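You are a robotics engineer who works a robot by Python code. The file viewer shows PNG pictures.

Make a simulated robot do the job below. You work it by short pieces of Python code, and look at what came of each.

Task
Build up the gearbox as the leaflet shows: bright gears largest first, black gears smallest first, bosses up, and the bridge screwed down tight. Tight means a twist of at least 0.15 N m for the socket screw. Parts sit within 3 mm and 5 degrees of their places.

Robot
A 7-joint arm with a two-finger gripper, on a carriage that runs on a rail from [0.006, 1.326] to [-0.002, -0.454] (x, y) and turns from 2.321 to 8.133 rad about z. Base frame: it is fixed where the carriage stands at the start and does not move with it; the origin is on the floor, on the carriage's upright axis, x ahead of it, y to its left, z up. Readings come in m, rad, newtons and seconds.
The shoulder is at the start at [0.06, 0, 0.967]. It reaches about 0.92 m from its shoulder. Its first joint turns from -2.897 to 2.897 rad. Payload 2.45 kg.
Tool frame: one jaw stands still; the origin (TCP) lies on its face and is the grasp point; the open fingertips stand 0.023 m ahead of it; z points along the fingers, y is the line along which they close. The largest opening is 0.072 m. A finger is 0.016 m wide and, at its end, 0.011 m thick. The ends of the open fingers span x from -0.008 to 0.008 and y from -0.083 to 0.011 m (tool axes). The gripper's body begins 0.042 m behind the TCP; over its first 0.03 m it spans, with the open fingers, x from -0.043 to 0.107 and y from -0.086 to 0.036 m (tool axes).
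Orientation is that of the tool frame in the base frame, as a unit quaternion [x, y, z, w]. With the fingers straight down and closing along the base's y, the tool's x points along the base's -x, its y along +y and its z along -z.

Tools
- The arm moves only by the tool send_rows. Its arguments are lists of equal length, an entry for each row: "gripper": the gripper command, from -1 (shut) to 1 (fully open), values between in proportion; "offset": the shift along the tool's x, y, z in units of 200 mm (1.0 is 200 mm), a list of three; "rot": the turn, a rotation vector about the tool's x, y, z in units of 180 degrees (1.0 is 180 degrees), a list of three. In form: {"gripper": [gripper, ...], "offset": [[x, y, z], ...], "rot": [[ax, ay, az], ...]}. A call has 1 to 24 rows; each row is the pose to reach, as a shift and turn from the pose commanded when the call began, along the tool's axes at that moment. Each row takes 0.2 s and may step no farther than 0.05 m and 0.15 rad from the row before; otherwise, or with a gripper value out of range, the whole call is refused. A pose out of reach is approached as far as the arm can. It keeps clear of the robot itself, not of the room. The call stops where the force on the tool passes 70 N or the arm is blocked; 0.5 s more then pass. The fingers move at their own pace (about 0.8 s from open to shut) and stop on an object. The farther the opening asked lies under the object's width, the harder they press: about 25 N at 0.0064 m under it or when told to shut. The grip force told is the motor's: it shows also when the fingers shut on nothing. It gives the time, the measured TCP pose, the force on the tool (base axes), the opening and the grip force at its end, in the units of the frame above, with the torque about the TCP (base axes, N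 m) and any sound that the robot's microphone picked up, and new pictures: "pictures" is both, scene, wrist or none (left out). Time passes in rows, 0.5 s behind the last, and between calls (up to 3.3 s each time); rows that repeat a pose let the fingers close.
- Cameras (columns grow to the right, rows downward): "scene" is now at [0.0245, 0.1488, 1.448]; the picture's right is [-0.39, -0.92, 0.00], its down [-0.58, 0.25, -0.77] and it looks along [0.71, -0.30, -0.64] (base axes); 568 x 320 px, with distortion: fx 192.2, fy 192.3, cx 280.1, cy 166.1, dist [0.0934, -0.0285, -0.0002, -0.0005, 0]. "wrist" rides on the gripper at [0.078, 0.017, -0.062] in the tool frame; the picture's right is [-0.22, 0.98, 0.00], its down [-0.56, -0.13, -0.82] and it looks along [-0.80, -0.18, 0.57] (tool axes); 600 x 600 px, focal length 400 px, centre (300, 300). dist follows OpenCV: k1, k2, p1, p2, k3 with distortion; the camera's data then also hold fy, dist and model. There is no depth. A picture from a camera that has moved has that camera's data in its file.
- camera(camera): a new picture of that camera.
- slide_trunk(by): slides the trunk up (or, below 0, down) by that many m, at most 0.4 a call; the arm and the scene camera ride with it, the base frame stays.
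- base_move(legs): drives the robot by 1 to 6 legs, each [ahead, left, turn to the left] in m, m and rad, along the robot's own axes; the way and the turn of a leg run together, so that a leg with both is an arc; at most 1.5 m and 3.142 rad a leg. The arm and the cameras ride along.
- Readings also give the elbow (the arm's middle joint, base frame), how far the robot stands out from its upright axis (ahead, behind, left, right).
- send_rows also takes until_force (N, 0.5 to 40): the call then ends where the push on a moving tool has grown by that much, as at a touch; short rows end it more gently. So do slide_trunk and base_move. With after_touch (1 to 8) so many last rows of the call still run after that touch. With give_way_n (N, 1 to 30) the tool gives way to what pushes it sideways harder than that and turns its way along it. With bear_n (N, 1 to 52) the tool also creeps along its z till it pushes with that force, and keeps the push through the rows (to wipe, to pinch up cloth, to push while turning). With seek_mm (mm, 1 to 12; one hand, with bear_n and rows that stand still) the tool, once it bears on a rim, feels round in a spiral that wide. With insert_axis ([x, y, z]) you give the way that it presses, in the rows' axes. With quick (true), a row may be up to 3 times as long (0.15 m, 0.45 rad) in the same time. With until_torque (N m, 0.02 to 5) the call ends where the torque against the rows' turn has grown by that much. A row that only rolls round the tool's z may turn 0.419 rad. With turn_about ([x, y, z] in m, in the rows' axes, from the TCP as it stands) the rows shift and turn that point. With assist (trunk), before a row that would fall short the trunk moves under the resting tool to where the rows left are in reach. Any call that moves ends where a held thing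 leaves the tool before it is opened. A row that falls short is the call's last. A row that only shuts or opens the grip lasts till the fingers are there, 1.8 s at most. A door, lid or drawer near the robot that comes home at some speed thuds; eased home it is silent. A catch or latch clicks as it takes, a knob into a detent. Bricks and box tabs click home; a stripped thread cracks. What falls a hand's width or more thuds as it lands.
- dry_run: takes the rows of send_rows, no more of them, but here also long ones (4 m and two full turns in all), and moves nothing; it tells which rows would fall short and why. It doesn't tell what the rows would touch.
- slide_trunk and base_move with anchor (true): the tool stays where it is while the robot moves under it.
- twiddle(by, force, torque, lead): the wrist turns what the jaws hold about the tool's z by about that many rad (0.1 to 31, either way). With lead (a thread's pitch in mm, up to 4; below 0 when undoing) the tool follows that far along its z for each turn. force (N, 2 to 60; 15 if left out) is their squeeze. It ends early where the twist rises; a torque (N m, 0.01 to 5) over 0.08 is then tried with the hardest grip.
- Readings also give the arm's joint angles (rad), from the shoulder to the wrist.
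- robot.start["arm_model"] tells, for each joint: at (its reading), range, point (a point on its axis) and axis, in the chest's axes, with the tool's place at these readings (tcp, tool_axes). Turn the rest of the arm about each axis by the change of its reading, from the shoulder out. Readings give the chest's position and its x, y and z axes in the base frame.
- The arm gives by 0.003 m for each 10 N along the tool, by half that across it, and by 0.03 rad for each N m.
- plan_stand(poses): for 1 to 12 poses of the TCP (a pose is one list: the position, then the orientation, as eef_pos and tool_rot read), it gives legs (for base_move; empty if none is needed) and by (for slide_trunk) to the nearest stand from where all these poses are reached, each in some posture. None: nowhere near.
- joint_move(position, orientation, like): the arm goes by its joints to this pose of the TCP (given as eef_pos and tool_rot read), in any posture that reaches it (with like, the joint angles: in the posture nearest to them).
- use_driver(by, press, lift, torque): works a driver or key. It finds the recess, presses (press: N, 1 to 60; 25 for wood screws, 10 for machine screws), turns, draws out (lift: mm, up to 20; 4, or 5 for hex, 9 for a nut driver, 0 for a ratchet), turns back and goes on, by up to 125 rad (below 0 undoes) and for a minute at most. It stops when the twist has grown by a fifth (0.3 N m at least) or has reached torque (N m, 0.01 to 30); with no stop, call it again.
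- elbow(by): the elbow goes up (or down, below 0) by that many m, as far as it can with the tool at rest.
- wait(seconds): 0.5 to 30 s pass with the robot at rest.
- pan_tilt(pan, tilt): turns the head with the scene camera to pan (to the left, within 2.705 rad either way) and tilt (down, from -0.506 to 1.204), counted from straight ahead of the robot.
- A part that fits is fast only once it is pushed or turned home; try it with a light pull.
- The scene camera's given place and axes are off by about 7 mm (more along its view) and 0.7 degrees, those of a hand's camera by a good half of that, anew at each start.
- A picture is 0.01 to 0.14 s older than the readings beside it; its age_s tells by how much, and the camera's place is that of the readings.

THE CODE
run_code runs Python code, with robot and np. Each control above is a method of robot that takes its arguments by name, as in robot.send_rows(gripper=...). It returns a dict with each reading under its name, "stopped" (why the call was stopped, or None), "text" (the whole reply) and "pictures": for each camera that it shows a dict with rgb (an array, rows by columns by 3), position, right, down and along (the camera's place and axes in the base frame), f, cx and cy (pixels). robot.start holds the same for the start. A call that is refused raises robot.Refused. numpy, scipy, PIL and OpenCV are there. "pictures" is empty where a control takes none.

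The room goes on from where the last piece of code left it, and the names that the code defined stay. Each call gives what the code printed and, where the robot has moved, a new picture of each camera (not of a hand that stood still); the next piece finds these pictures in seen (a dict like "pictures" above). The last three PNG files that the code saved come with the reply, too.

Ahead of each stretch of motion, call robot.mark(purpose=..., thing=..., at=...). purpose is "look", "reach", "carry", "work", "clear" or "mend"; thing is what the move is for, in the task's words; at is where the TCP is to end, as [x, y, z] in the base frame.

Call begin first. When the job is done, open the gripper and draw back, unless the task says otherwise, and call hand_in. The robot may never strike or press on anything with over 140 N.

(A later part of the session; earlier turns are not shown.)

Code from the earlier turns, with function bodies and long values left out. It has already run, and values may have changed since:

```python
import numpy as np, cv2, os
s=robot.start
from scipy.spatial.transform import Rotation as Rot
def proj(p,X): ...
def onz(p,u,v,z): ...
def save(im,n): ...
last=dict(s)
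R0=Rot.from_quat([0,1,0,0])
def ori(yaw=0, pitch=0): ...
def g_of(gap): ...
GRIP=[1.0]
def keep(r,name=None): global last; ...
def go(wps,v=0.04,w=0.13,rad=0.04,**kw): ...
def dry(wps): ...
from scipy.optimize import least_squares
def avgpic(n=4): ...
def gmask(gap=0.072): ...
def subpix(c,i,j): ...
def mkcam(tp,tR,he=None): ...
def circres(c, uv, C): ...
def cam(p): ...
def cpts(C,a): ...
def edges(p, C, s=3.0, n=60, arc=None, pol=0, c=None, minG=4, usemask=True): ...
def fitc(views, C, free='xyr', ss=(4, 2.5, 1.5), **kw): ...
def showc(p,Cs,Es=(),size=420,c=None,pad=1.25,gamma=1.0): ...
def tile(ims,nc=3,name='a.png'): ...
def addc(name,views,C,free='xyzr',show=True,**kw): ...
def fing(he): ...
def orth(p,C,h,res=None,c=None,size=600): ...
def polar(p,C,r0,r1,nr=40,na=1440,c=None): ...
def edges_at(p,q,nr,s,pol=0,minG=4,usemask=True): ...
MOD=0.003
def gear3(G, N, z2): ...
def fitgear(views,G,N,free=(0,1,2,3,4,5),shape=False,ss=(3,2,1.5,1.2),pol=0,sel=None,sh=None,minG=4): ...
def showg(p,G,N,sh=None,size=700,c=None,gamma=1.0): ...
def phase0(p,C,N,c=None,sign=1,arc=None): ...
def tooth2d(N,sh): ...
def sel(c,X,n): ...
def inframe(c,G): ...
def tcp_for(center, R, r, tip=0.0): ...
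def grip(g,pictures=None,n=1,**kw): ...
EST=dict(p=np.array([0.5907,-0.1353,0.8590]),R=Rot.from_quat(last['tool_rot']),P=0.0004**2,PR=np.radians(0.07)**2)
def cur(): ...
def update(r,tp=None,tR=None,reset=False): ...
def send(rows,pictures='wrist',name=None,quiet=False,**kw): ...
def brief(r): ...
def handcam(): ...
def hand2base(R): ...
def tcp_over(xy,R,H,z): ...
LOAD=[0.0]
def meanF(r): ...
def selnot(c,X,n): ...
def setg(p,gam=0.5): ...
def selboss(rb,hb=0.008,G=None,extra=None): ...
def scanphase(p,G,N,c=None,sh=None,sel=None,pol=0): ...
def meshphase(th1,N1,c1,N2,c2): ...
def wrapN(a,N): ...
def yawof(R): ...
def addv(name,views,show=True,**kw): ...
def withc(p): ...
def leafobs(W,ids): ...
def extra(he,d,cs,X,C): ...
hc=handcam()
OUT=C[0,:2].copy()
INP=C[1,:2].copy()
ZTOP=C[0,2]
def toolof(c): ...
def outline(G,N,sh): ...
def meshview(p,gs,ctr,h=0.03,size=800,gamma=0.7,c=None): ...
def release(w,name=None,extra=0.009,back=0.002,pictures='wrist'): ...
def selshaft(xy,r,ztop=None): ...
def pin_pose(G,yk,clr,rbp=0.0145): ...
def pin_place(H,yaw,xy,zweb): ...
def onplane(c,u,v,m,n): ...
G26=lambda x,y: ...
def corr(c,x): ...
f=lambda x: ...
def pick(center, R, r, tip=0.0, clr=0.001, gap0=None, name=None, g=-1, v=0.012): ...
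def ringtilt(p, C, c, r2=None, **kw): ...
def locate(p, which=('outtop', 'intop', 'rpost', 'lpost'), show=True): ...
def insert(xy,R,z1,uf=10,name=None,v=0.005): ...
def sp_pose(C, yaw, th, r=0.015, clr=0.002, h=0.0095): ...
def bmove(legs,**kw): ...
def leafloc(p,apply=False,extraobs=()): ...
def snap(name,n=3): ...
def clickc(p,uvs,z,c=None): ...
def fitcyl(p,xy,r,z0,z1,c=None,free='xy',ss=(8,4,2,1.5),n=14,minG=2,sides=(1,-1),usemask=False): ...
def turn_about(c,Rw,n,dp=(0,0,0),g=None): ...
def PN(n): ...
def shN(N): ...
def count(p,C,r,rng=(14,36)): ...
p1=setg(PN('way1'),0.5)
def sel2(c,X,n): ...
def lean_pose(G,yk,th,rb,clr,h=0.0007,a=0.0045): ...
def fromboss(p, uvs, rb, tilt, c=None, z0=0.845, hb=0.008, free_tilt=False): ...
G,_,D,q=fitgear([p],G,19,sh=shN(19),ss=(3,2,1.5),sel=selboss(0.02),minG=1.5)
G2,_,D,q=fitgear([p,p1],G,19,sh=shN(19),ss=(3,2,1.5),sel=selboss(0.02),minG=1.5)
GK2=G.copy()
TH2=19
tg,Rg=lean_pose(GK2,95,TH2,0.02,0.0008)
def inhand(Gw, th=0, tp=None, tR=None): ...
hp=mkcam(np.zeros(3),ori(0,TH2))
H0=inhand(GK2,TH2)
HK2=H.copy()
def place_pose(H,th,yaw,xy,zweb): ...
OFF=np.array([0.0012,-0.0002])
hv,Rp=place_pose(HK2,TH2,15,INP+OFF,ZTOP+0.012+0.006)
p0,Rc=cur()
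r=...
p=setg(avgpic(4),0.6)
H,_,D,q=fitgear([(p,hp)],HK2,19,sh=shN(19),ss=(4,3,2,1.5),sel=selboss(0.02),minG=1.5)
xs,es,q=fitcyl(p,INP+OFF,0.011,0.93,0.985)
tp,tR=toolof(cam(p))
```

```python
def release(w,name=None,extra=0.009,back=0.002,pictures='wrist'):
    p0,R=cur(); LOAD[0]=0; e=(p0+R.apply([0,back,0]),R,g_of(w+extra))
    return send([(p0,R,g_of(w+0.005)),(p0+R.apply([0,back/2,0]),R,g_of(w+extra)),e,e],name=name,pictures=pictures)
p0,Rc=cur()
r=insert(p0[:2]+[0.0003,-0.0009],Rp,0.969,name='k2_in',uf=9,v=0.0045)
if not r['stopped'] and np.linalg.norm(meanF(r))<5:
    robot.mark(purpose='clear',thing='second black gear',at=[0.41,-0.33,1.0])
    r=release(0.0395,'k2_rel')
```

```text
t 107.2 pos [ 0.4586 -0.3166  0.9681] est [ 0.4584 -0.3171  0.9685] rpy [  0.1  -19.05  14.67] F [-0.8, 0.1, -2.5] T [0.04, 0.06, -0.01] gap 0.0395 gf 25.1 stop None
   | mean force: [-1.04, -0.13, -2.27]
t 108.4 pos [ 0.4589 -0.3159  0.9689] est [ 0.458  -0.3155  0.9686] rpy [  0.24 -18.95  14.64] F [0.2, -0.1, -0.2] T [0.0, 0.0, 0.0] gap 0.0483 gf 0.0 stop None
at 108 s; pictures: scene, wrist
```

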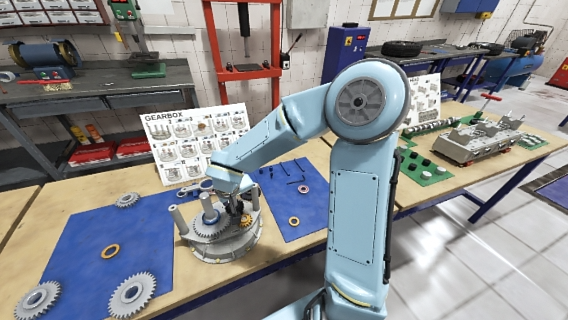

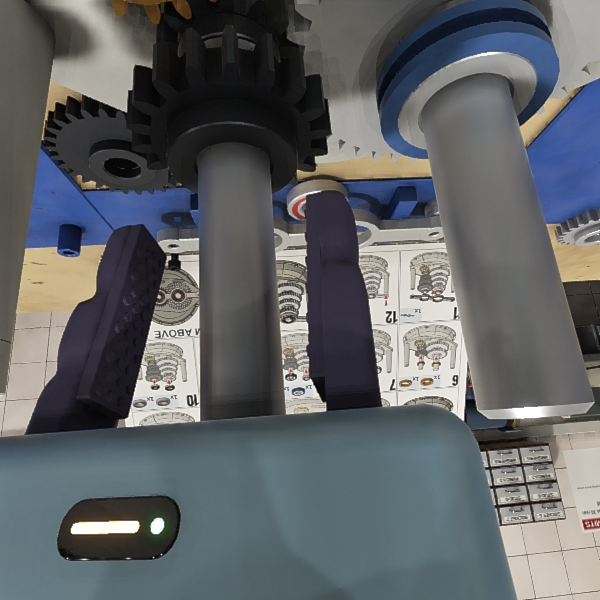

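```python
p=setg(avgpic(5),0.5)
G=np.r_[INP+OFF,0.919,0,0,H[5]+np.radians(15)]; sl=selboss(0.02,extra=selshaft(INP+OFF,0.011))
G[5]=scanphase(p,G,19,sh=shN(19),sel=sl)
GK2,_,D,q=fitgear([p],G,19,free=(0,1,2,5),sh=shN(19),ss=(4,3,2,1.5),sel=sl,minG=1.5); print(GK2,np.degrees(GK2[3:]),q,np.degrees(wrapN(GK2[5]-H[5]-np.radians(14.8),19)))
save(showg(p,GK2,19,shN(19),gamma=0.5),'a.png')
B2=np.array([0.3558,-0.037,0.8365]); Rk=ori(0); pre=tcp_for(B2,Rk,0.023+0.003,0.035)
p0,Rc=cur()
wps=[(p0+[-0.02,-0.005,0.02],Rc,g_of(0.05)),((0.385,-0.30,1.03),ori(8,8),g_of(0.055)),((0.36,-0.10,1.03),Rk,g_of(0.058)),(pre+[0,0,0.04],Rk,g_of(0.058)),(pre,Rk,g_of(0.058))]
dry(wps)
```

```text
[ 0.4677 -0.335   0.9196  0.      0.      0.0798] [0.     0.     4.5724] (102, 0.25) 0.970230610010794
would fall short: row 3, 4, 5 (row 3: joint 1 at its end (1 is at the shoulder); short by 0.07 m and 0.07 rad; another posture of the arm reaches the last pose; with assist the robot looks for a place from which the rows are in reach)
at 108 s; pictures: scene, wrist, a.png
```

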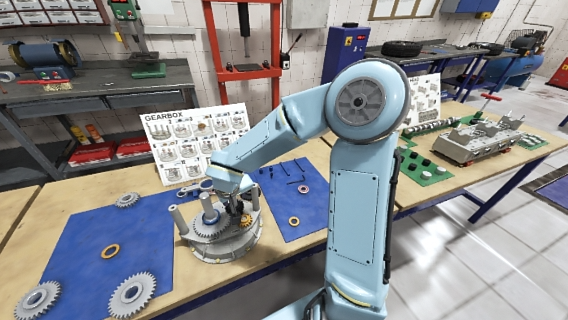

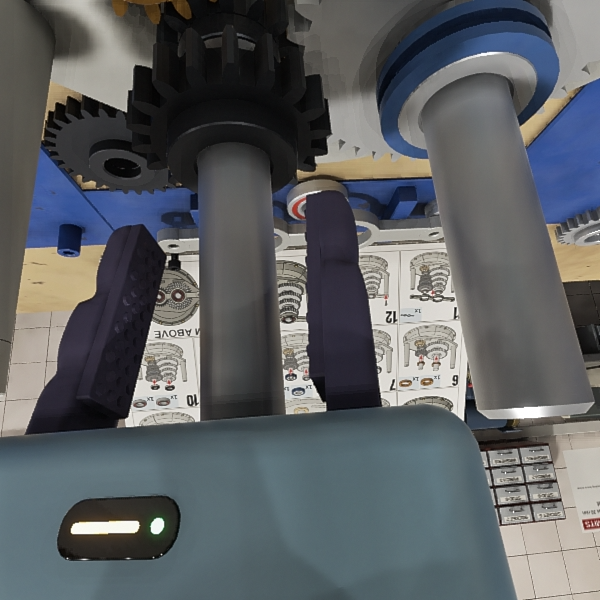

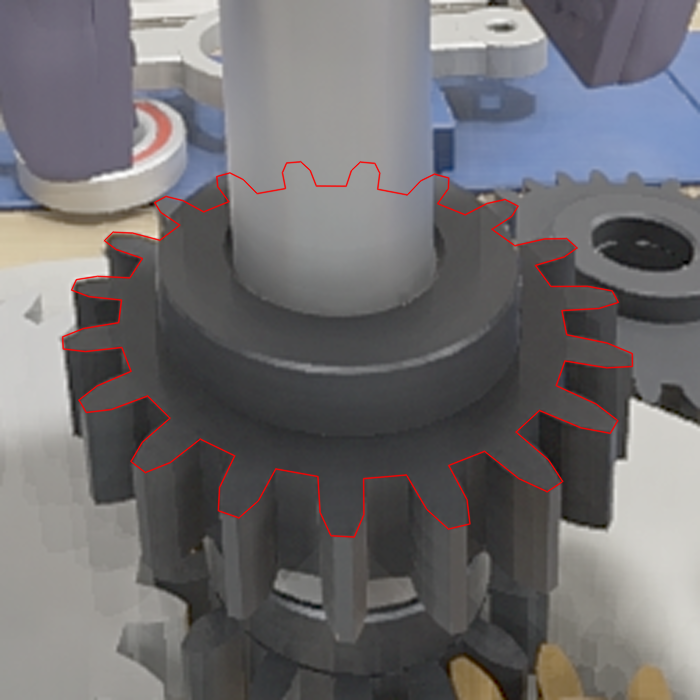

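```python
AM=s['arm_model']
def fk(q,chest=None):
    chest=np.array(last['chest position']) if chest is None else np.array(chest)
    R=Rot.identity(); t=np.zeros(3); pts_=[]
    for i in range(7):
        a=R.apply(AM['axis'][i]); c=R.apply(AM['point'][i])+t; pts_.append(c+chest); D=Rot.from_rotvec(a/np.linalg.norm(a)*(q[i]-AM['at'][i])); t=D.apply(t-c)+c; R=D*R
    return R.apply(AM['tcp'])+t+chest, R*Rot.from_matrix(np.array(AM['tool_axes']).T), np.array(pts_)
def ik(p,R,q0,chest=None):
    q0=np.array(q0,float); rg=np.array(AM['range'])
    def f(q):
        a,b,_=fk(q,chest); return np.r_[a-p,0.3*(b*R.inv()).as_rotvec(),0.002*(q-q0)]
    so=least_squares(f,np.clip(q0,rg[:,0]+0.01,rg[:,1]-0.01),bounds=(rg[:,0],rg[:,1])); return so.x,np.linalg.norm(so.fun[:6])
print(fk(last['joint angles'])[0],last['eef_pos'],last['joint angles'])
ch=np.array([-0.002,-0.22,0.9666])
qa,e=ik(np.array([0.385,-0.30,1.06]),ori(8,5),last['joint angles']); print(qa,e)
qb,e=ik(pre+[0,0,0.10],Rk,[-0.6,0.3,0,2.0,0,0.8,0.6],ch); print(qb,e)
for u in np.linspace(0,1,9):
    a,b,P=fk(qa+(qb-qa)*u,ch); print(a,(b*R0.inv()).as_euler('xyz',degrees=True).round(0),P[3])
```

```text
[ 0.4604 -0.3158  0.9687] [0.4589, -0.3159, 0.9689] [-2.524, -0.415, -1.967, 2.211, -1.056, 0.688, 0.735]
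[-2.2135 -0.3716 -1.4633  2.0887 -0.8315  1.2585  0.4858] 2.8271802092479465e-05
[-0.6055  0.1442  0.0068  2.1533 -0.2637  0.9855  0.3507] 8.122783773510877e-06
[ 0.3836 -0.0698  1.0586] [-0. -5.  8.] [ 0.1746 -0.3121  1.3462]
[ 0.3721 -0.0675  1.0796] [ 1. -8.  7.] [ 0.1392 -0.3058  1.3568]
[ 0.3615 -0.0609  1.0909] [  1. -11.   6.] [ 0.1103 -0.2901  1.3648]
[ 0.3535 -0.0512  1.0923] [  0. -12.   5.] [ 0.0902 -0.2677  1.3702]
[ 0.349  -0.0402  1.0844] [ -1. -12.   5.] [ 0.0803 -0.2415  1.3731]
[ 0.348  -0.0296  1.0683] [ -2. -10.   4.] [ 0.0811 -0.2151  1.3736]
[ 0.3497 -0.0209  1.0463] [-2. -8.  3.] [ 0.0919 -0.1917  1.3719]
[ 0.3526 -0.0147  1.0207] [-1. -4.  2.] [ 0.1112 -0.1742  1.3682]
[ 0.3558 -0.011   0.9945] [ 0. -0. -0.] [ 0.137  -0.165   1.3628]
at 108 s; pictures: none, as the robot has not moved
```

```python
robot.mark(purpose='reach',thing='second bright gear',at=tcp_for(B2,Rk,0.023).tolist())
r=go([(p0+[-0.02,-0.005,0.02],Rc,g_of(0.05)),((0.385,-0.30,1.06),ori(8,5),g_of(0.058))],v=0.035,rad=0.02,pictures=None)
r=bmove([[0.001,0.229,0]])
def jmove(p,R,like):
    r=keep(robot.joint_move(position=list(map(float,p)),orientation=R.as_quat().tolist(),like=list(map(float,like)))); update(r,np.array(p),R,reset=True); brief(r); print(r['joint angles']); return r
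r=jmove(pre+[0,0,0.08],Rk,qb)
r=go([(pre,Rk,g_of(0.058))],v=0.03,name='b2_pre')
p=setg(avgpic(3),0.8)
def findgear(p,G0,N,rb,c=None,free=(0,1,2,5),sel=None,span=0.004,pol=0):
    # coarse search over x, y and phase, then edge fit
    c=c or cam(p); G=np.array(G0,float); sh=shN(N); sl=sel or selboss(rb); P,T,_=tooth2d(N,sh); m=gmask(p['gap']); best=(-1,None)
    gg=p['_g']
    for dx in np.arange(-span,span+1e-6,0.001):
        for dy in np.arange(-span,span+1e-6,0.001):
            for ph in np.arange(10)*2*np.pi/N/10:
                H_=G+[dx,dy,0,0,0,0]; H_[5]=ph; a=proj(c,gear3(H_,N,P-0.0006j*T)); b=proj(c,gear3(H_,N,P+0.0006j*T))
                ok=(np.minimum(a,b).min(1)>2)&(np.maximum(a,b).max(1)<597); ai=a[ok].round().astype(int); bi=b[ok].round().astype(int); k=m[ai[:,1],ai[:,0]]>0
                sc_=np.sqrt(np.abs(gg[:,ai[k,1],ai[k,0]]-gg[:,bi[k,1],bi[k,0]]).mean(0)).mean()
                if sc_>best[0]: best=(sc_,H_)
    G,_,D,q=fitgear([(p,c)],best[1],N,free=free,sh=sh,ss=(4,3,2,1.5),sel=sl,minG=1.5,pol=pol); print('gear',N,G[:3],np.degrees(G[3:]).round(2),q,'score',round(best[0],2))
    return G
G=findgear(p,np.r_[B2,0,0,0],33,0.023,free=(0,1,2,3,4,5))
save(showg(p,G,33,shN(33),gamma=0.8),'a.png')
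```

```text
t 110.3 pos [ 0.3847 -0.2989  1.0595] est [ 0.3849 -0.2995  1.0598] rpy [-0.11 -5.05  7.81] F [-0.6, -0.2, 0.4] T [0.0, 0.01, 0.01] gap 0.0584 gf 0.0 stop None
t 112.2 pos [ 0.3861 -0.0701  1.0602] est [ 0.3861 -0.0701  1.0602] rpy [-0.11 -4.93  7.92] F [-0.4, 0.2, 0.6] T [0.0, 0.0, -0.01] gap 0.0584 gf 0.0 stop None
[0.0021, -0.2208, 0.005] [-2.206, -0.272, -1.539, 2.086, -0.703, 1.197, 0.384]
t 117.2 pos [ 0.3568 -0.0109  0.975 ] est [ 0.3568 -0.0109  0.975 ] rpy [ 0.12 -0.23 -0.23] F [-0.4, -0.1, 0.2] T [-0.01, -0.01, -0.03] gap 0.0584 gf 0.0 stop None
[-0.63, 0.175, -0.021, 2.19, -0.234, 0.901, 0.377]
t 118.7 pos [ 0.355  -0.0106  0.8922] est [ 0.3554 -0.0106  0.8934] rpy [-0.11  0.34  0.23] F [0.0, 0.7, -0.3] T [-0.01, -0.02, 0.02] gap 0.0584 gf 0.0 stop None
gear 33 [ 0.3579 -0.0364  0.8369] [ 0.05 -0.26  5.52] (224, 0.17) score 7.95
at 119 s; pictures: scene, wrist, a.png
```

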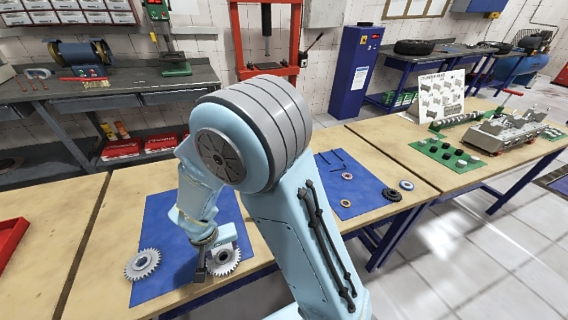

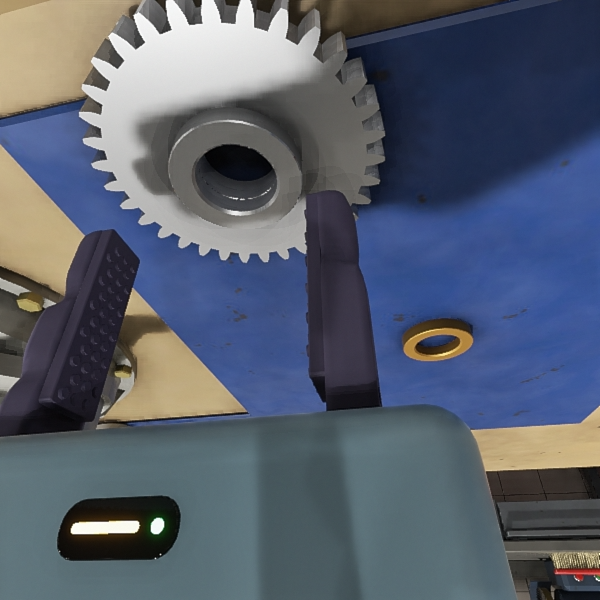

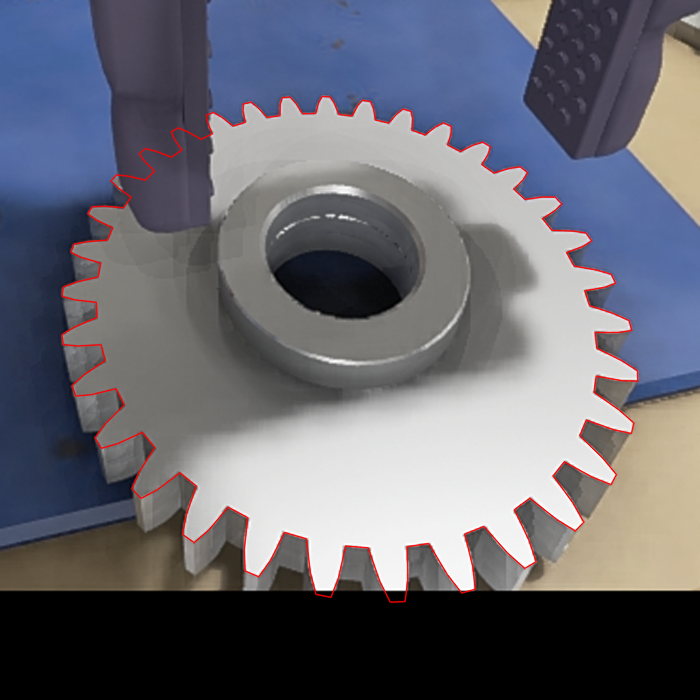

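```python
GB2=G.copy(); GB2[3:5]=0
r=pick(GB2,Rk,0.023,tip=0.0003,name='b2_g')
p=setg(avgpic(3),0.8); H0=inhand(GB2); H0[1]=-r['finger_gap']/2; print(H0)
H,_,D,q=fitgear([(p,hc)],H0,33,sh=shN(33),ss=(4,3,2,1.5),sel=selboss(0.023),minG=1.5); print(H,np.degrees(H[3:]),q)
save(showg(p,H,33,shN(33),c=hc,gamma=0.8),'a.png')
print('yaw',np.degrees(wrapN(meshphase(GK2[5],19,INP,33,OUT)-H[5],33)))
```

```text
t 120.3 pos [ 0.3559 -0.0125  0.8622] est [ 0.3573 -0.0124  0.8616] rpy [0.   0.   0.23] F [-0.4, -0.5, -1.1] T [0.0, -0.01, -0.03] gap 0.0547 gf 0.0 stop None
t 121.4 pos [ 0.356  -0.0124  0.8621] est [ 0.3568 -0.0126  0.8615] rpy [0.   0.   0.23] F [0.1, 0.1, -0.5] T [-0.01, -0.01, -0.01] gap 0.0447 gf 24.9 stop None
   | mean force: [-0.34, -1.17, 0.9]
[ 0.001  -0.0223 -0.0247  0.      0.      0.0937]
[ 0.0002 -0.0222 -0.0252 -0.0003 -0.0013  0.0859] [-0.0166 -0.0736  4.9217] (199, 0.18)
yaw 3.0704372830242614
at 121 s; pictures: scene, wrist, a.png
```

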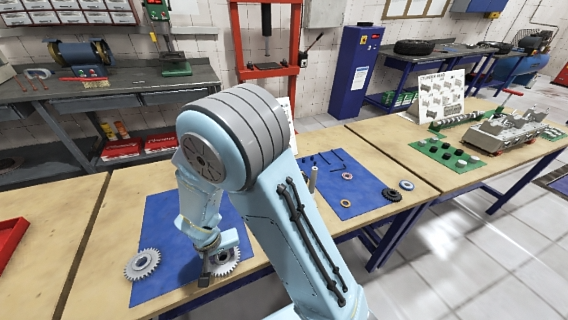

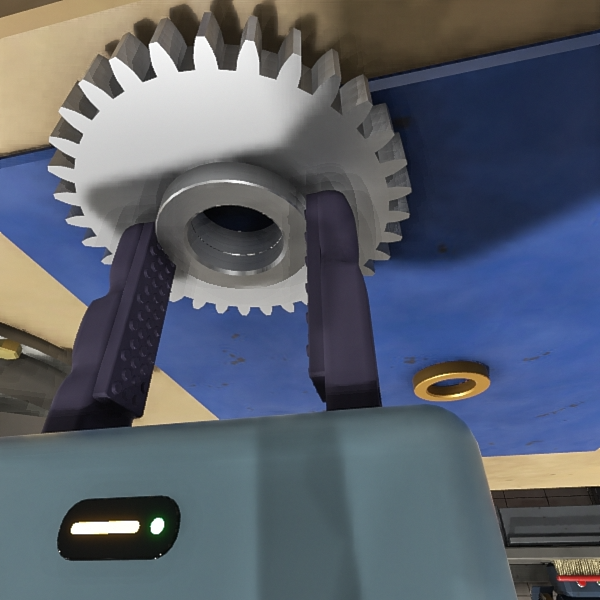

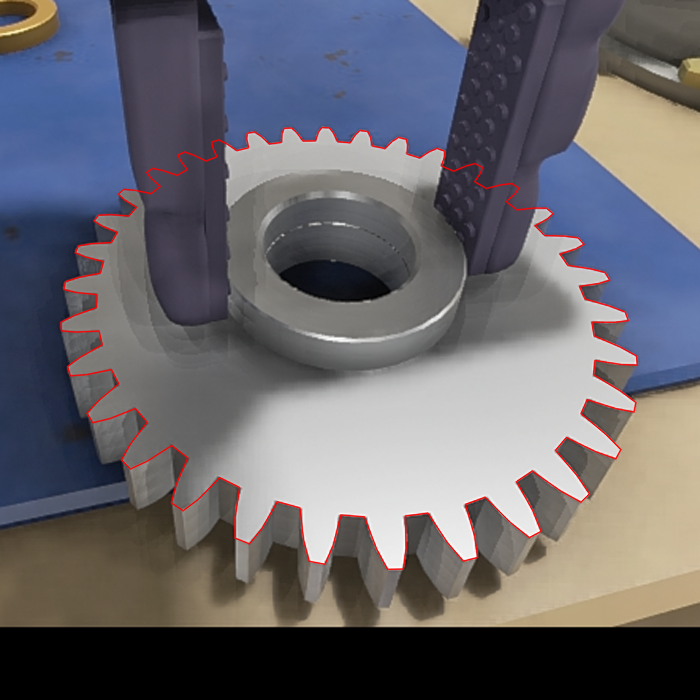

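```python
HB=H.copy(); HB[3:5]=0; LOAD[0]=6.5
yaw=np.degrees(wrapN(meshphase(GK2[5],19,INP,33,OUT)-H[5],33))
hv,Rp=place_pose(HB,0,yaw,OUT+[0.0003,0],ZTOP+0.012+0.006)
robot.mark(purpose='carry',thing='second bright gear',at=[*hv[:2],0.968])
p0,Rc=cur()
r=go([(p0+[0.003,0,0.04],Rc),((0.45,-0.04,1.07),Rp),(hv+[0,0,0.02],Rp),(hv,Rp)],v=0.038,rad=0.035,name='b2_h'); print(r['joint angles'])
p=setg(avgpic(3),0.8)
H,_,D,q=fitgear([(p,hc)],HB,33,sh=shN(33),ss=(4,3,2,1.5),sel=selboss(0.023),minG=1.5); print(H,np.degrees(H[3:]),q)
locate(p,('intop','lpost'))
tp,tR=toolof(cam(p)); print('axis',tp+hand2base(tR).apply(H[:3])-np.r_[OUT,0])
```

```text
t 124.6 pos [ 0.467  -0.236   1.0512] est [ 0.4669 -0.2351  1.0507] rpy [ 0.34 -0.01  3.09] F [1.0, 0.3, -6.6] T [0.15, 0.03, 0.05] gap 0.0447 gf 24.4 stop None
[-0.134, 0.178, -0.201, 1.918, -0.295, 1.23, -0.476]
[ 0.0003 -0.0222 -0.0253 -0.0017 -0.0015  0.0802] [-0.0989 -0.0885  4.5923] (196, 0.18)
intop xy@z [-0.5 -0.2] xyz [ 0.3 -1.4 -1.1] (49, 0.14)
lpost xy@z [-0.2  0.8] xyz [-0.4  0.7  0.2] (59, 0.18)
axis [ 0.0003 -0.0001  1.0253]
at 125 s; pictures: scene, wrist, b.png
```

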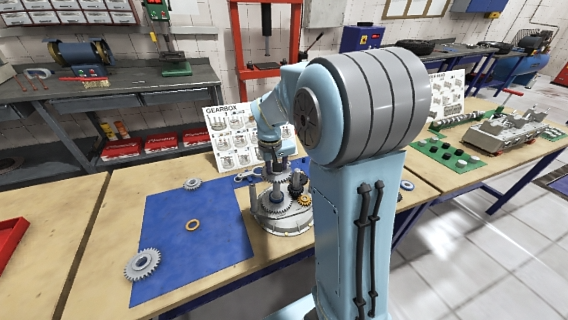

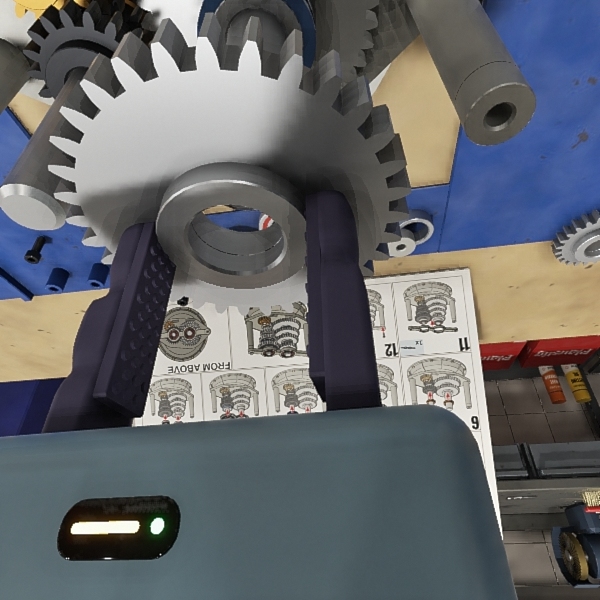

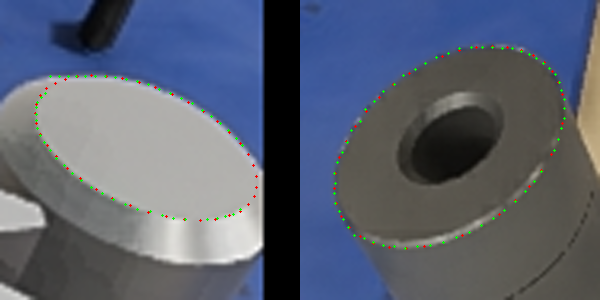

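```python
yaw=np.degrees(wrapN(meshphase(GK2[5],19,INP,33,OUT)-H[5],33)); H[3:5]=0
hv,Rp=place_pose(H,0,yaw,OUT+[-0.0003,-0.0003],1.0)
r=insert(hv[:2],Rp,0.968,name='b2_in',uf=12)
def meshcheck(p,H,N,rb,axis,Gother,No,rbo,axo,ro,r_):
    setg(p,0.6); tp,tR=toolof(cam(p))
    hs=hand2base(tR).inv().apply(np.r_[axis,tp[2]]-tp)[:2]
    H2,_,D,q=fitgear([(p,hc)],H,N,sh=shN(N),ss=(4,3,2,1.5),sel=selboss(rb,extra=selshaft(H[:2],r_,0.04)),minG=1.5); print('hand',H2[:3],np.degrees(H2[3:]),q)
    Gm=np.r_[tp+hand2base(tR).apply(H2[:3]),0,0,H2[5]+yawof(tR)]
    def ex(c,X,n):
        ok=selshaft(axo,ro)(c,X,n); dd=c['position']-X
        for z in (Gm[2],Gm[2]-0.012):
            Y=X+dd*((z-X[:,2])/dd[:,2])[:,None]; ok&=np.linalg.norm(Y[:,:2]-Gm[:2],axis=1)>N*MOD/2+0.003
        return ok
    Go,_,D,q=fitgear([p],Gother,No,free=(0,1,5),sh=shN(No),ss=(4,3,2,1.5),sel=selboss(rbo,extra=ex),minG=1.5); print('other',Go[:3],np.degrees(Go[5]),'was',np.degrees(Gother[5]),q)
    e1=np.degrees(wrapN(meshphase(Go[5],No,axo,N,axis)-Gm[5],N)); e2=np.degrees(wrapN(meshphase(Gother[5],No,axo,N,axis)-Gm[5],N))
    print('turn needed (deg): now',round(e1,2),'by earlier phase',round(e2,2),'axis',Gm[:2]-axis)
    tile([showg(p,H2,N,shN(N),c=hc,gamma=0.7,size=600),showg(p,Go,No,shN(No),gamma=0.5,size=600)],2); return H2,Go,e1,e2
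p=avgpic(4); H2,Go,e1,e2=meshcheck(p,H,33,0.023,OUT,GK2,19,0.02,INP,0.011,0.014)
```

```text
t 128.6 pos [ 0.4672 -0.2359  0.9682] est [ 0.4666 -0.2355  0.968 ] rpy [-0.23 -0.11  3.21] F [0.6, 2.9, -6.1] T [0.27, -0.01, 0.05] gap 0.0447 gf 24.6 stop None
   | mean force: [0.96, 2.71, -6.06]
hand [ 0.0003 -0.0222 -0.0252] [-0.1805 -0.1672  4.5618] (159, 0.19)
other [ 0.4675 -0.3342  0.9196] 4.869426778984964 was 4.572356106014234 (11, 0.14)
turn needed (deg): now -0.03 by earlier phase 0.14 axis [ 0.0001 -0.0004]
at 129 s; pictures: scene, wrist, a.png
```

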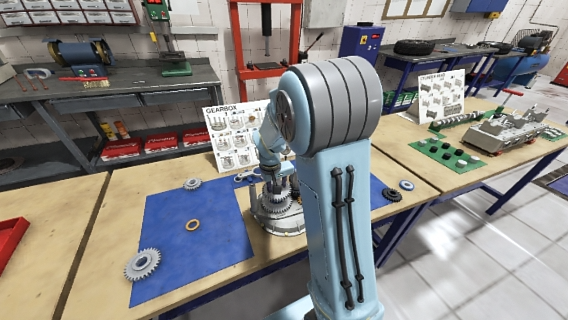

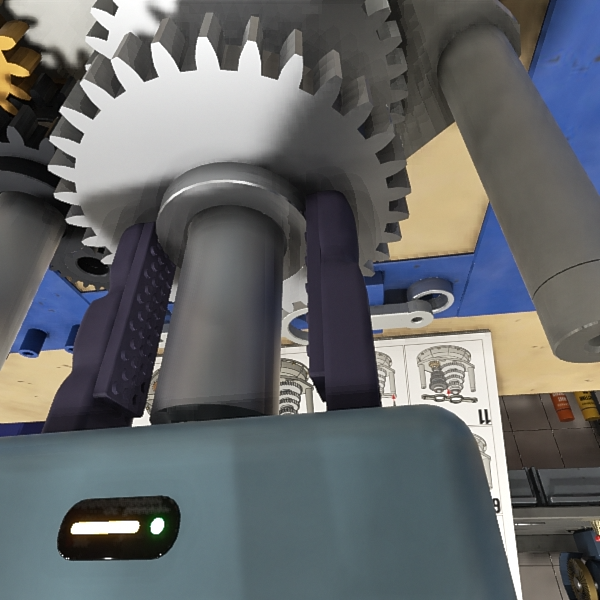

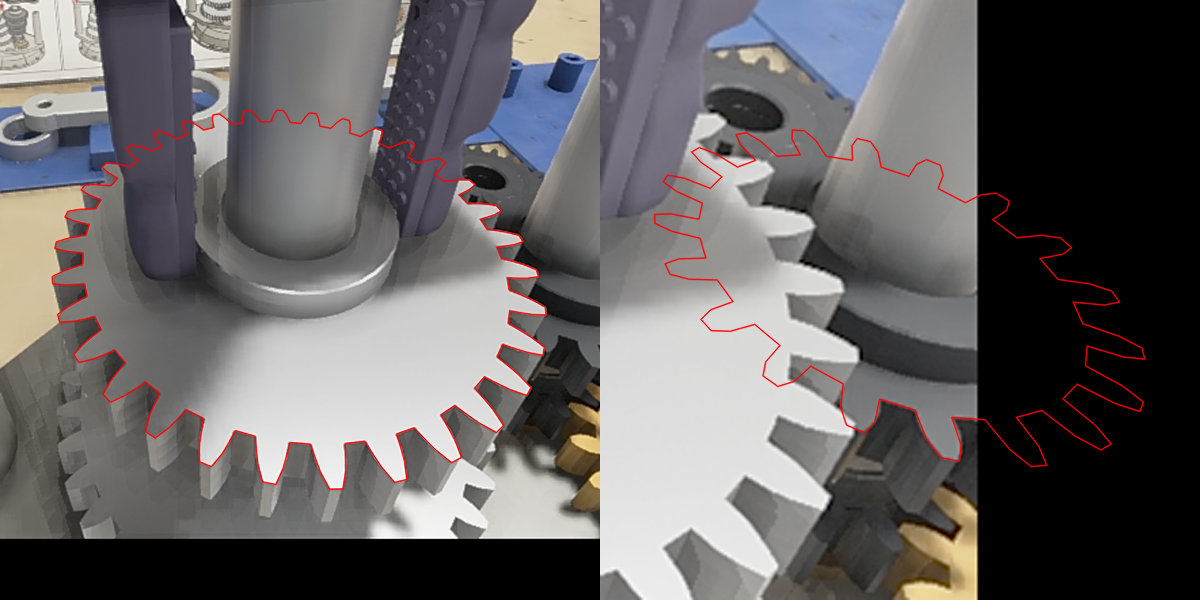

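```python
def release(w,name=None,extra=0.009,back=0.002,pictures='wrist',relieve=True,dyaw=0.0,about=None):
    p0,R=cur(); f=meanF(last)*[1,1,0]; pre_=[]
    if relieve and np.linalg.norm(f)>1.5: p0=p0+f*0.00018; pre_=[(p0,R,GRIP[0])]*2
    if dyaw:
        D=Rot.from_euler('z',dyaw,degrees=True); c=np.r_[about,p0[2]]; p0=c+D.apply(p0-c); R=D*R; pre_=[(p0,R,GRIP[0])]*2
    LOAD[0]=0; e=(p0+R.apply([0,back,0]),R,g_of(w+extra))
    return send(pre_+[(p0,R,g_of(w+0.005)),(p0+R.apply([0,back/2,0]),R,g_of(w+extra)),e,e],name=name,pictures=pictures)
robot.mark(purpose='clear',thing='second bright gear',at=[0.467,-0.233,1.05])
r=release(0.045,'b2_rel')
p=setg(avgpic(4),0.7)
G,_,D,q=fitgear([p],np.r_[OUT,0.919,0,0,H2[5]+np.radians(yaw)],33,free=(0,1,2,5),sh=shN(33),ss=(5,3,2,1.5),sel=selboss(0.023,extra=selshaft(OUT,0.014)),minG=1.5); print(G,np.degrees(G[5]),q); GB2=G
save(showg(p,G,33,shN(33),gamma=0.7,size=800),'a.png')
```

```text
t 130.4 pos [ 0.4667 -0.233   0.9674] est [ 0.4666 -0.233   0.9677] rpy [-0.35 -0.11  3.09] F [0.5, -0.5, -0.2] T [-0.04, 0.0, -0.01] gap 0.0535 gf 0.0 stop None
[ 0.4686 -0.2562  0.9194  0.      0.      0.1547] 8.863243186686423 (175, 0.17)
at 130 s; pictures: scene, wrist, a.png
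```

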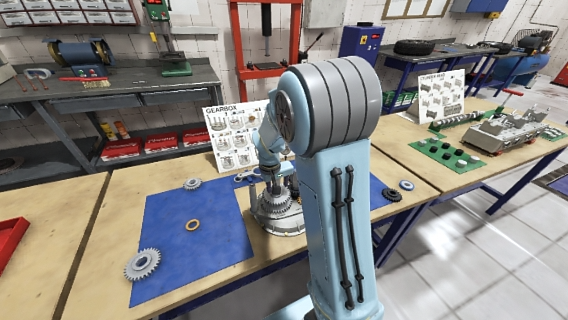

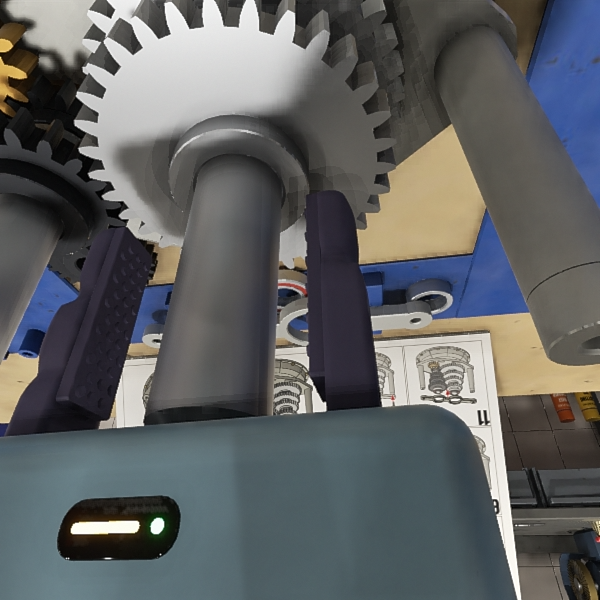

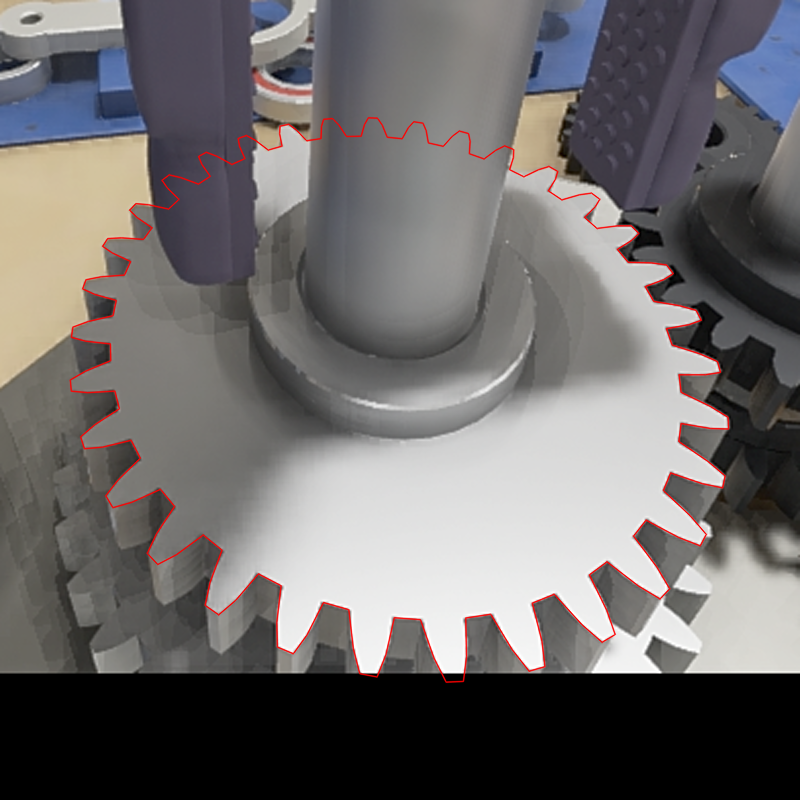

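```python
X=onz(cam(PN('b2_pre')),437,343,0.8305); print(X)
WO=np.array([0.5187,0.0445,0.8245]); Rk=ori(0); pre=tcp_for(WO,Rk,0.0225+0.003,0.035)
robot.mark(purpose='reach',thing='brass washer for the OUTPUT shaft',at=tcp_for(WO,Rk,0.0225).tolist())
p0,Rc=cur()
r=go([(np.r_[p0[:2],1.075],Rc,g_of(0.054)),((0.51,0.0,1.05),Rk,g_of(0.058)),(pre+[0,0,0.05],Rk,g_of(0.058)),(pre,Rk,g_of(0.058))],v=0.042,rad=0.033,name='wo_pre')
p=setg(avgpic(3),0.7)
def findring(p,C0,radii,c=None,span=0.005,dz=(0,),arc=None):
    c=c or cam(p); C0=np.array(C0,float); m=gmask(p['gap']); best=(-1,None); a=np.arange(72)*2*np.pi/72; gg=p['_g']
    for z in dz:
      for dx in np.arange(-span,span+1e-6,0.0005):
        for dy in np.arange(-span,span+1e-6,0.0005):
            sc_=0
            for r_ in radii:
                C=np.r_[C0[:3]+[dx,dy,z],r_]; u=proj(c,cpts(C+[0,0,0,0.0006],a)); v=proj(c,cpts(C-[0,0,0,0.0006],a))
                ok=(np.minimum(u,v).min(1)>2)&(np.maximum(u,v).max(1)<597); ui=u[ok].round().astype(int); vi=v[ok].round().astype(int); k=m[ui[:,1],ui[:,0]]>0
                sc_+=np.sqrt(np.abs(gg[:,ui[k,1],ui[k,0]]-gg[:,vi[k,1],vi[k,0]]).mean(0)).mean()
            if sc_>best[0]: best=(sc_,C0[:3]+[dx,dy,z])
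    return best[1]
X=findring(p,[*WO[:2],0.8305],[0.0225,0.0147])
C,E,q=fitc([p],[*X,0.0225],'xyr',ss=(3,2,1.5),minG=2); print(C,q)
Ci,Ei,q=fitc([p],[*C[:3],0.0145],'xyr',ss=(3,2,1.5),minG=2); print(Ci,q)
Cb,Eb,q=fitc([p],[*C[:2],0.8245,C[3]],'z',ss=(3,2,1.5),arc=(-60,60),minG=2); print(Cb,q)
save(showc(p,[C,Ci,Cb],E+Ei+Eb,size=800,gamma=0.7),'a.png')
```

```text
[0.521  0.0434 0.8305]
t 134.3 pos [0.5181 0.0687 0.8823] est [0.5182 0.0692 0.8818] rpy [-0.23  0.11  0.11] F [-0.4, -0.1, 1.0] T [0.01, 0.01, -0.03] gap 0.0575 gf 0.1 stop None
[0.5196 0.0429 0.8305 0.0222] (60, 0.13)
[0.5192 0.0432 0.8305 0.0142] (60, 0.12)
[0.5196 0.0429 0.8234 0.0222] (59, 0.24)
at 134 s; pictures: scene, wrist, a.png
```

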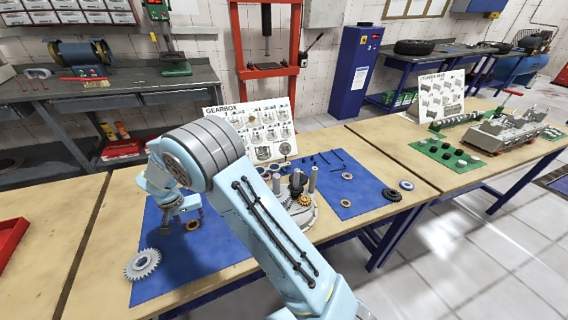

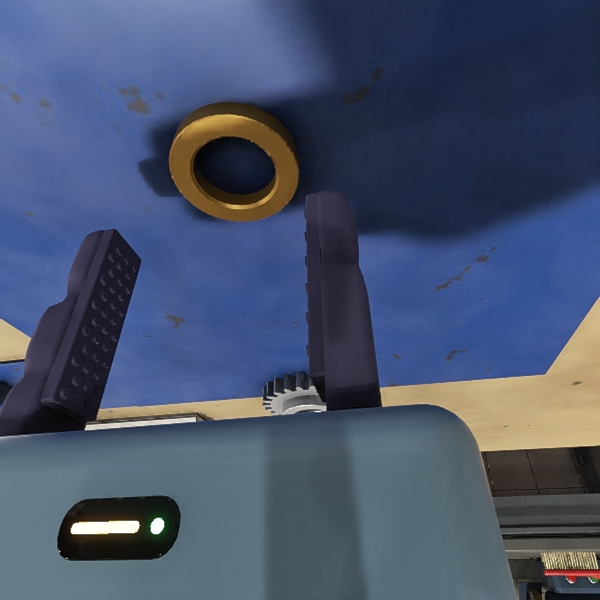

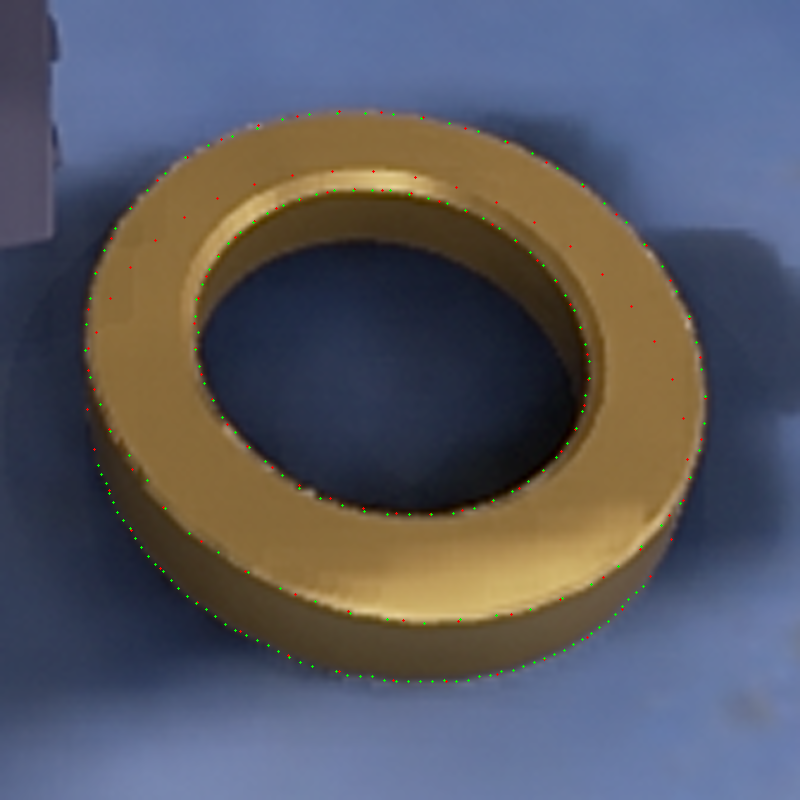

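```python
r=pick([0.5188,0.0431,0.8255],Rk,0.022,name='wo_g')
def ringhand(p,r_,z,gap,ri):
    X=findring(p,[0,-gap/2,z],[r_,ri],c=hc,span=0.003)
    C,E,q=fitc([p],[*X,r_],'xyr',c=hc,ss=(3,2,1.5),minG=2); C2,E2,q2=fitc([p],[*C[:3],r_],'xyz',c=hc,ss=(2,1.5),minG=2)
    k=(-gap/2-0.0001-hc['position'][1])/(C[1]-hc['position'][1]); C3=hc['position']+k*(C[:3]-hc['position'])
    print('at z',C,q,'| known r',C2,'| by gap',C3,C[3]*k); save(showc(p,[C],E,c=hc,size=600,gamma=0.7),'a.png'); return C,C2
p=setg(avgpic(3),0.7); C,C2=ringhand(p,0.022,0.832-EST['true'][2],r['finger_gap'],0.0143)
```

```text
t 136.0 pos [0.5185 0.0652 0.8507] est [0.5187 0.0658 0.8499] rpy [ 0.34 -0.    0.11] F [0.3, 0.0, 0.1] T [0.01, -0.02, 0.0] gap 0.0526 gf 0.0 stop None
t 136.9 pos [0.5185 0.0651 0.8506] est [0.5186 0.0658 0.85  ] rpy [ 0.23 -0.    0.11] F [-0.1, 0.4, 0.3] T [-0.04, 0.02, 0.01] gap 0.043 gf 24.4 stop None
   | mean force: [-0.11, -0.35, 0.02]
at z [ 0.0002 -0.0218 -0.018   0.022 ] (38, 0.15) | known r [ 0.0003 -0.0218 -0.0181  0.022 ] | by gap [-0.0001 -0.0216 -0.0176] 0.021875015662006638
at 137 s; pictures: scene, wrist, a.png
```

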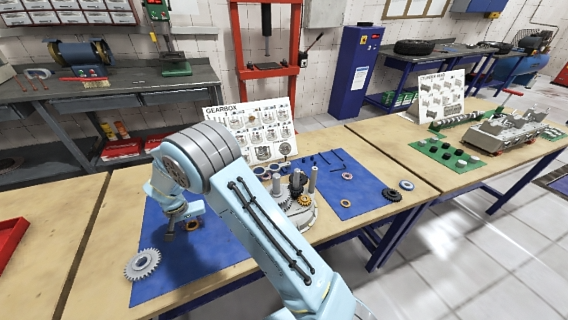

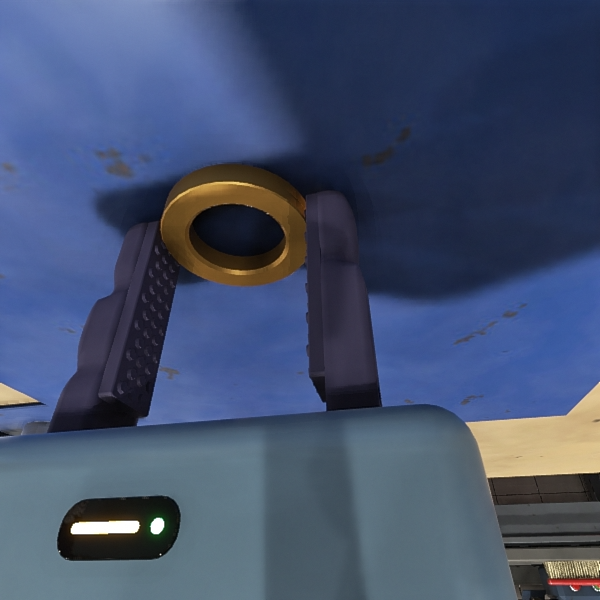

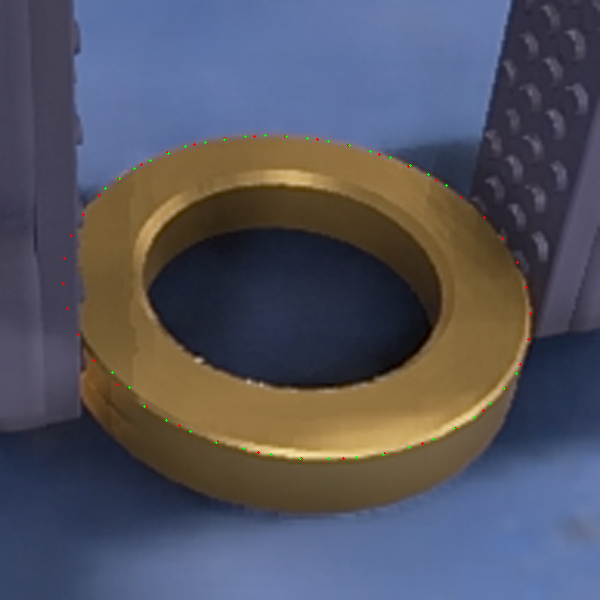

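```python
def ring_on(H,r_,thick,shaft,thing,name,w,zend=0.968,via=(),yaw=0,zlift=1.07,lift0=(0,0,0.04),dorelease=True):
    Rp=ori(yaw); xy=OUT if shaft=='out' else INP
    hv=tcp_over(xy,Rp,H,ZTOP-H[2]+thick+0.006)
    robot.mark(purpose='carry',thing=thing,at=[*hv[:2],zend]); p0,Rc=cur()
    go([(p0+np.array(lift0),Rc)]+list(via)+[(np.r_[hv[:2],max(zlift-0.005,hv[2]+0.02)],Rp),(hv,Rp)],v=0.042,rad=0.035,name=name+'_h'); print(last['joint angles'])
    p=setg(avgpic(3),0.8)
    G,e,q=ringtilt(p,[*H[:3],r_],hc,minG=2); print('ring in hand',G[:3],np.degrees(G[3:]),q)
    offs=locate(p,('intop','lpost') if shaft=='out' else ('outtop','rpost')); off=np.mean(offs,0)
    if np.linalg.norm(G[:3]-H[:3])>0.0015 or np.abs(G[3:]).max()>0.035 or np.linalg.norm(off)>0.0025: print('CHECK'); return None
    r=insert(tcp_over(xy+off,Rp,(G[:3]+H[:3])/2,0)[:2],Rp,zend,name=name+'_in',uf=9)
    if dorelease and not r['stopped'] and np.linalg.norm(meanF(r))<6:
        robot.mark(purpose='clear',thing=thing,at=[*hv[:2],1.06]); r=release(w,name+'_rel')
    return r
LOAD[0]=0.6
r=ring_on(np.array([0.0001,-0.0217,-0.018]),0.022,0.008,'out','brass washer for the OUTPUT shaft','wo',0.044,via=[((0.50,-0.04,1.065),ori(0))])
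```

```text
t 140.0 pos [ 0.4665 -0.2337  1.0393] est [ 0.4669 -0.2344  1.039 ] rpy [-0.11  0.11  0.11] F [-1.6, 0.3, -0.3] T [-0.01, -0.02, -0.01] gap 0.043 gf 24.6 stop None
[-0.098, 0.188, -0.155, 1.941, -0.297, 1.192, -0.398]
ring in hand [ 0.0005 -0.0218 -0.0182] [-0.1587 -0.0827] (35, 0.08)
intop xy@z [-0.5  1. ] xyz [ 0.4 -0.2 -1.1] (52, 0.09)
lpost xy@z [-0.3  1.3] xyz [-0.7  1.1  0.5] (59, 0.1)
t 143.5 pos [ 0.4694 -0.2348  0.9682] est [ 0.4676 -0.2344  0.9681] rpy [-0.11 -0.34 -0.34] F [2.3, -3.0, 1.0] T [-0.06, 0.0, 0.04] gap 0.043 gf 24.0 stop None
   | mean force: [2.07, -3.0, 0.02]
t 145.2 pos [ 0.4674 -0.2326  0.9685] est [ 0.468  -0.233   0.9682] rpy [ 0.   -0.11 -0.23] F [0.2, -0.6, -0.6] T [0.0, 0.0, 0.02] gap 0.0531 gf 0.1 stop None
at 145 s; pictures: scene, wrist, b.png
```

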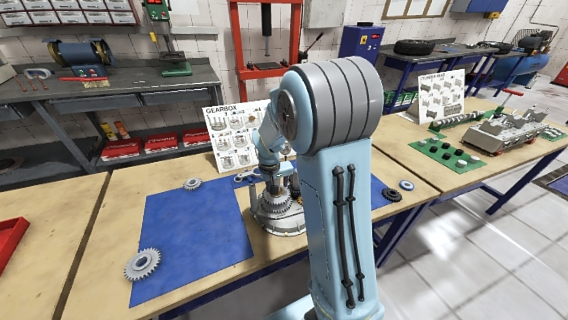

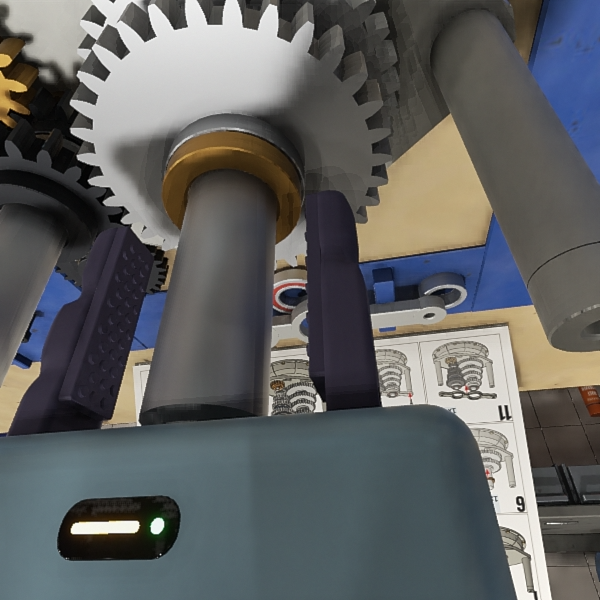

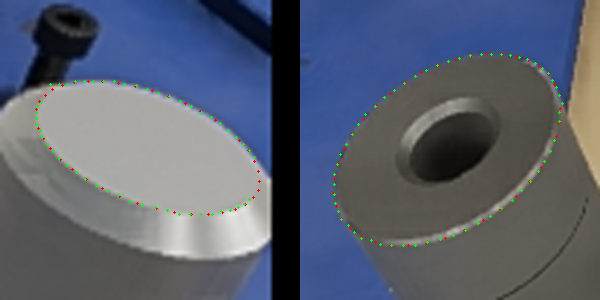

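```python
WI=np.array([0.389,-0.5265,0.8245]); pre=tcp_for(WI,Rk,0.019+0.003,0.035)
robot.mark(purpose='reach',thing='brass washer for the INPUT shaft',at=tcp_for(WI,Rk,0.019).tolist())
p0,Rc=cur()
r=go([(np.r_[p0[:2],1.075],Rc,g_of(0.053)),((0.42,-0.49,1.06),Rk,g_of(0.05)),(pre+[0,0,0.05],Rk,g_of(0.05)),(pre,Rk,g_of(0.05))],v=0.042,rad=0.033,name='wi_pre'); print(r['joint angles'])
p=setg(avgpic(3),0.7)
X=findring(p,[*WI[:2],0.832],[0.019,0.0113])
C,E,q=fitc([p],[*X,0.019],'xyr',ss=(3,2,1.5),minG=2); print(C,q)
Ci,Ei,q=fitc([p],[*C[:3],0.0113],'xyr',ss=(3,2,1.5),minG=2); print(Ci,q)
save(showc(p,[C,Ci],E+Ei,size=600,gamma=0.7),'a.png')
```

```text
t 148.7 pos [ 0.3896 -0.505   0.8828] est [ 0.389  -0.5046  0.8828] rpy [ 0.11 -0.11 -0.34] F [-0.6, 0.2, 0.1] T [0.03, 0.0, 0.03] gap 0.0508 gf 0.0 stop None
[0.463, 0.497, -0.319, 2.065, 0.084, 0.714, -1.145]
[ 0.3883 -0.5267  0.832   0.019 ] (60, 0.16)
[ 0.388  -0.5265  0.832   0.0111] (60, 0.12)
at 149 s; pictures: scene, wrist, a.png
```

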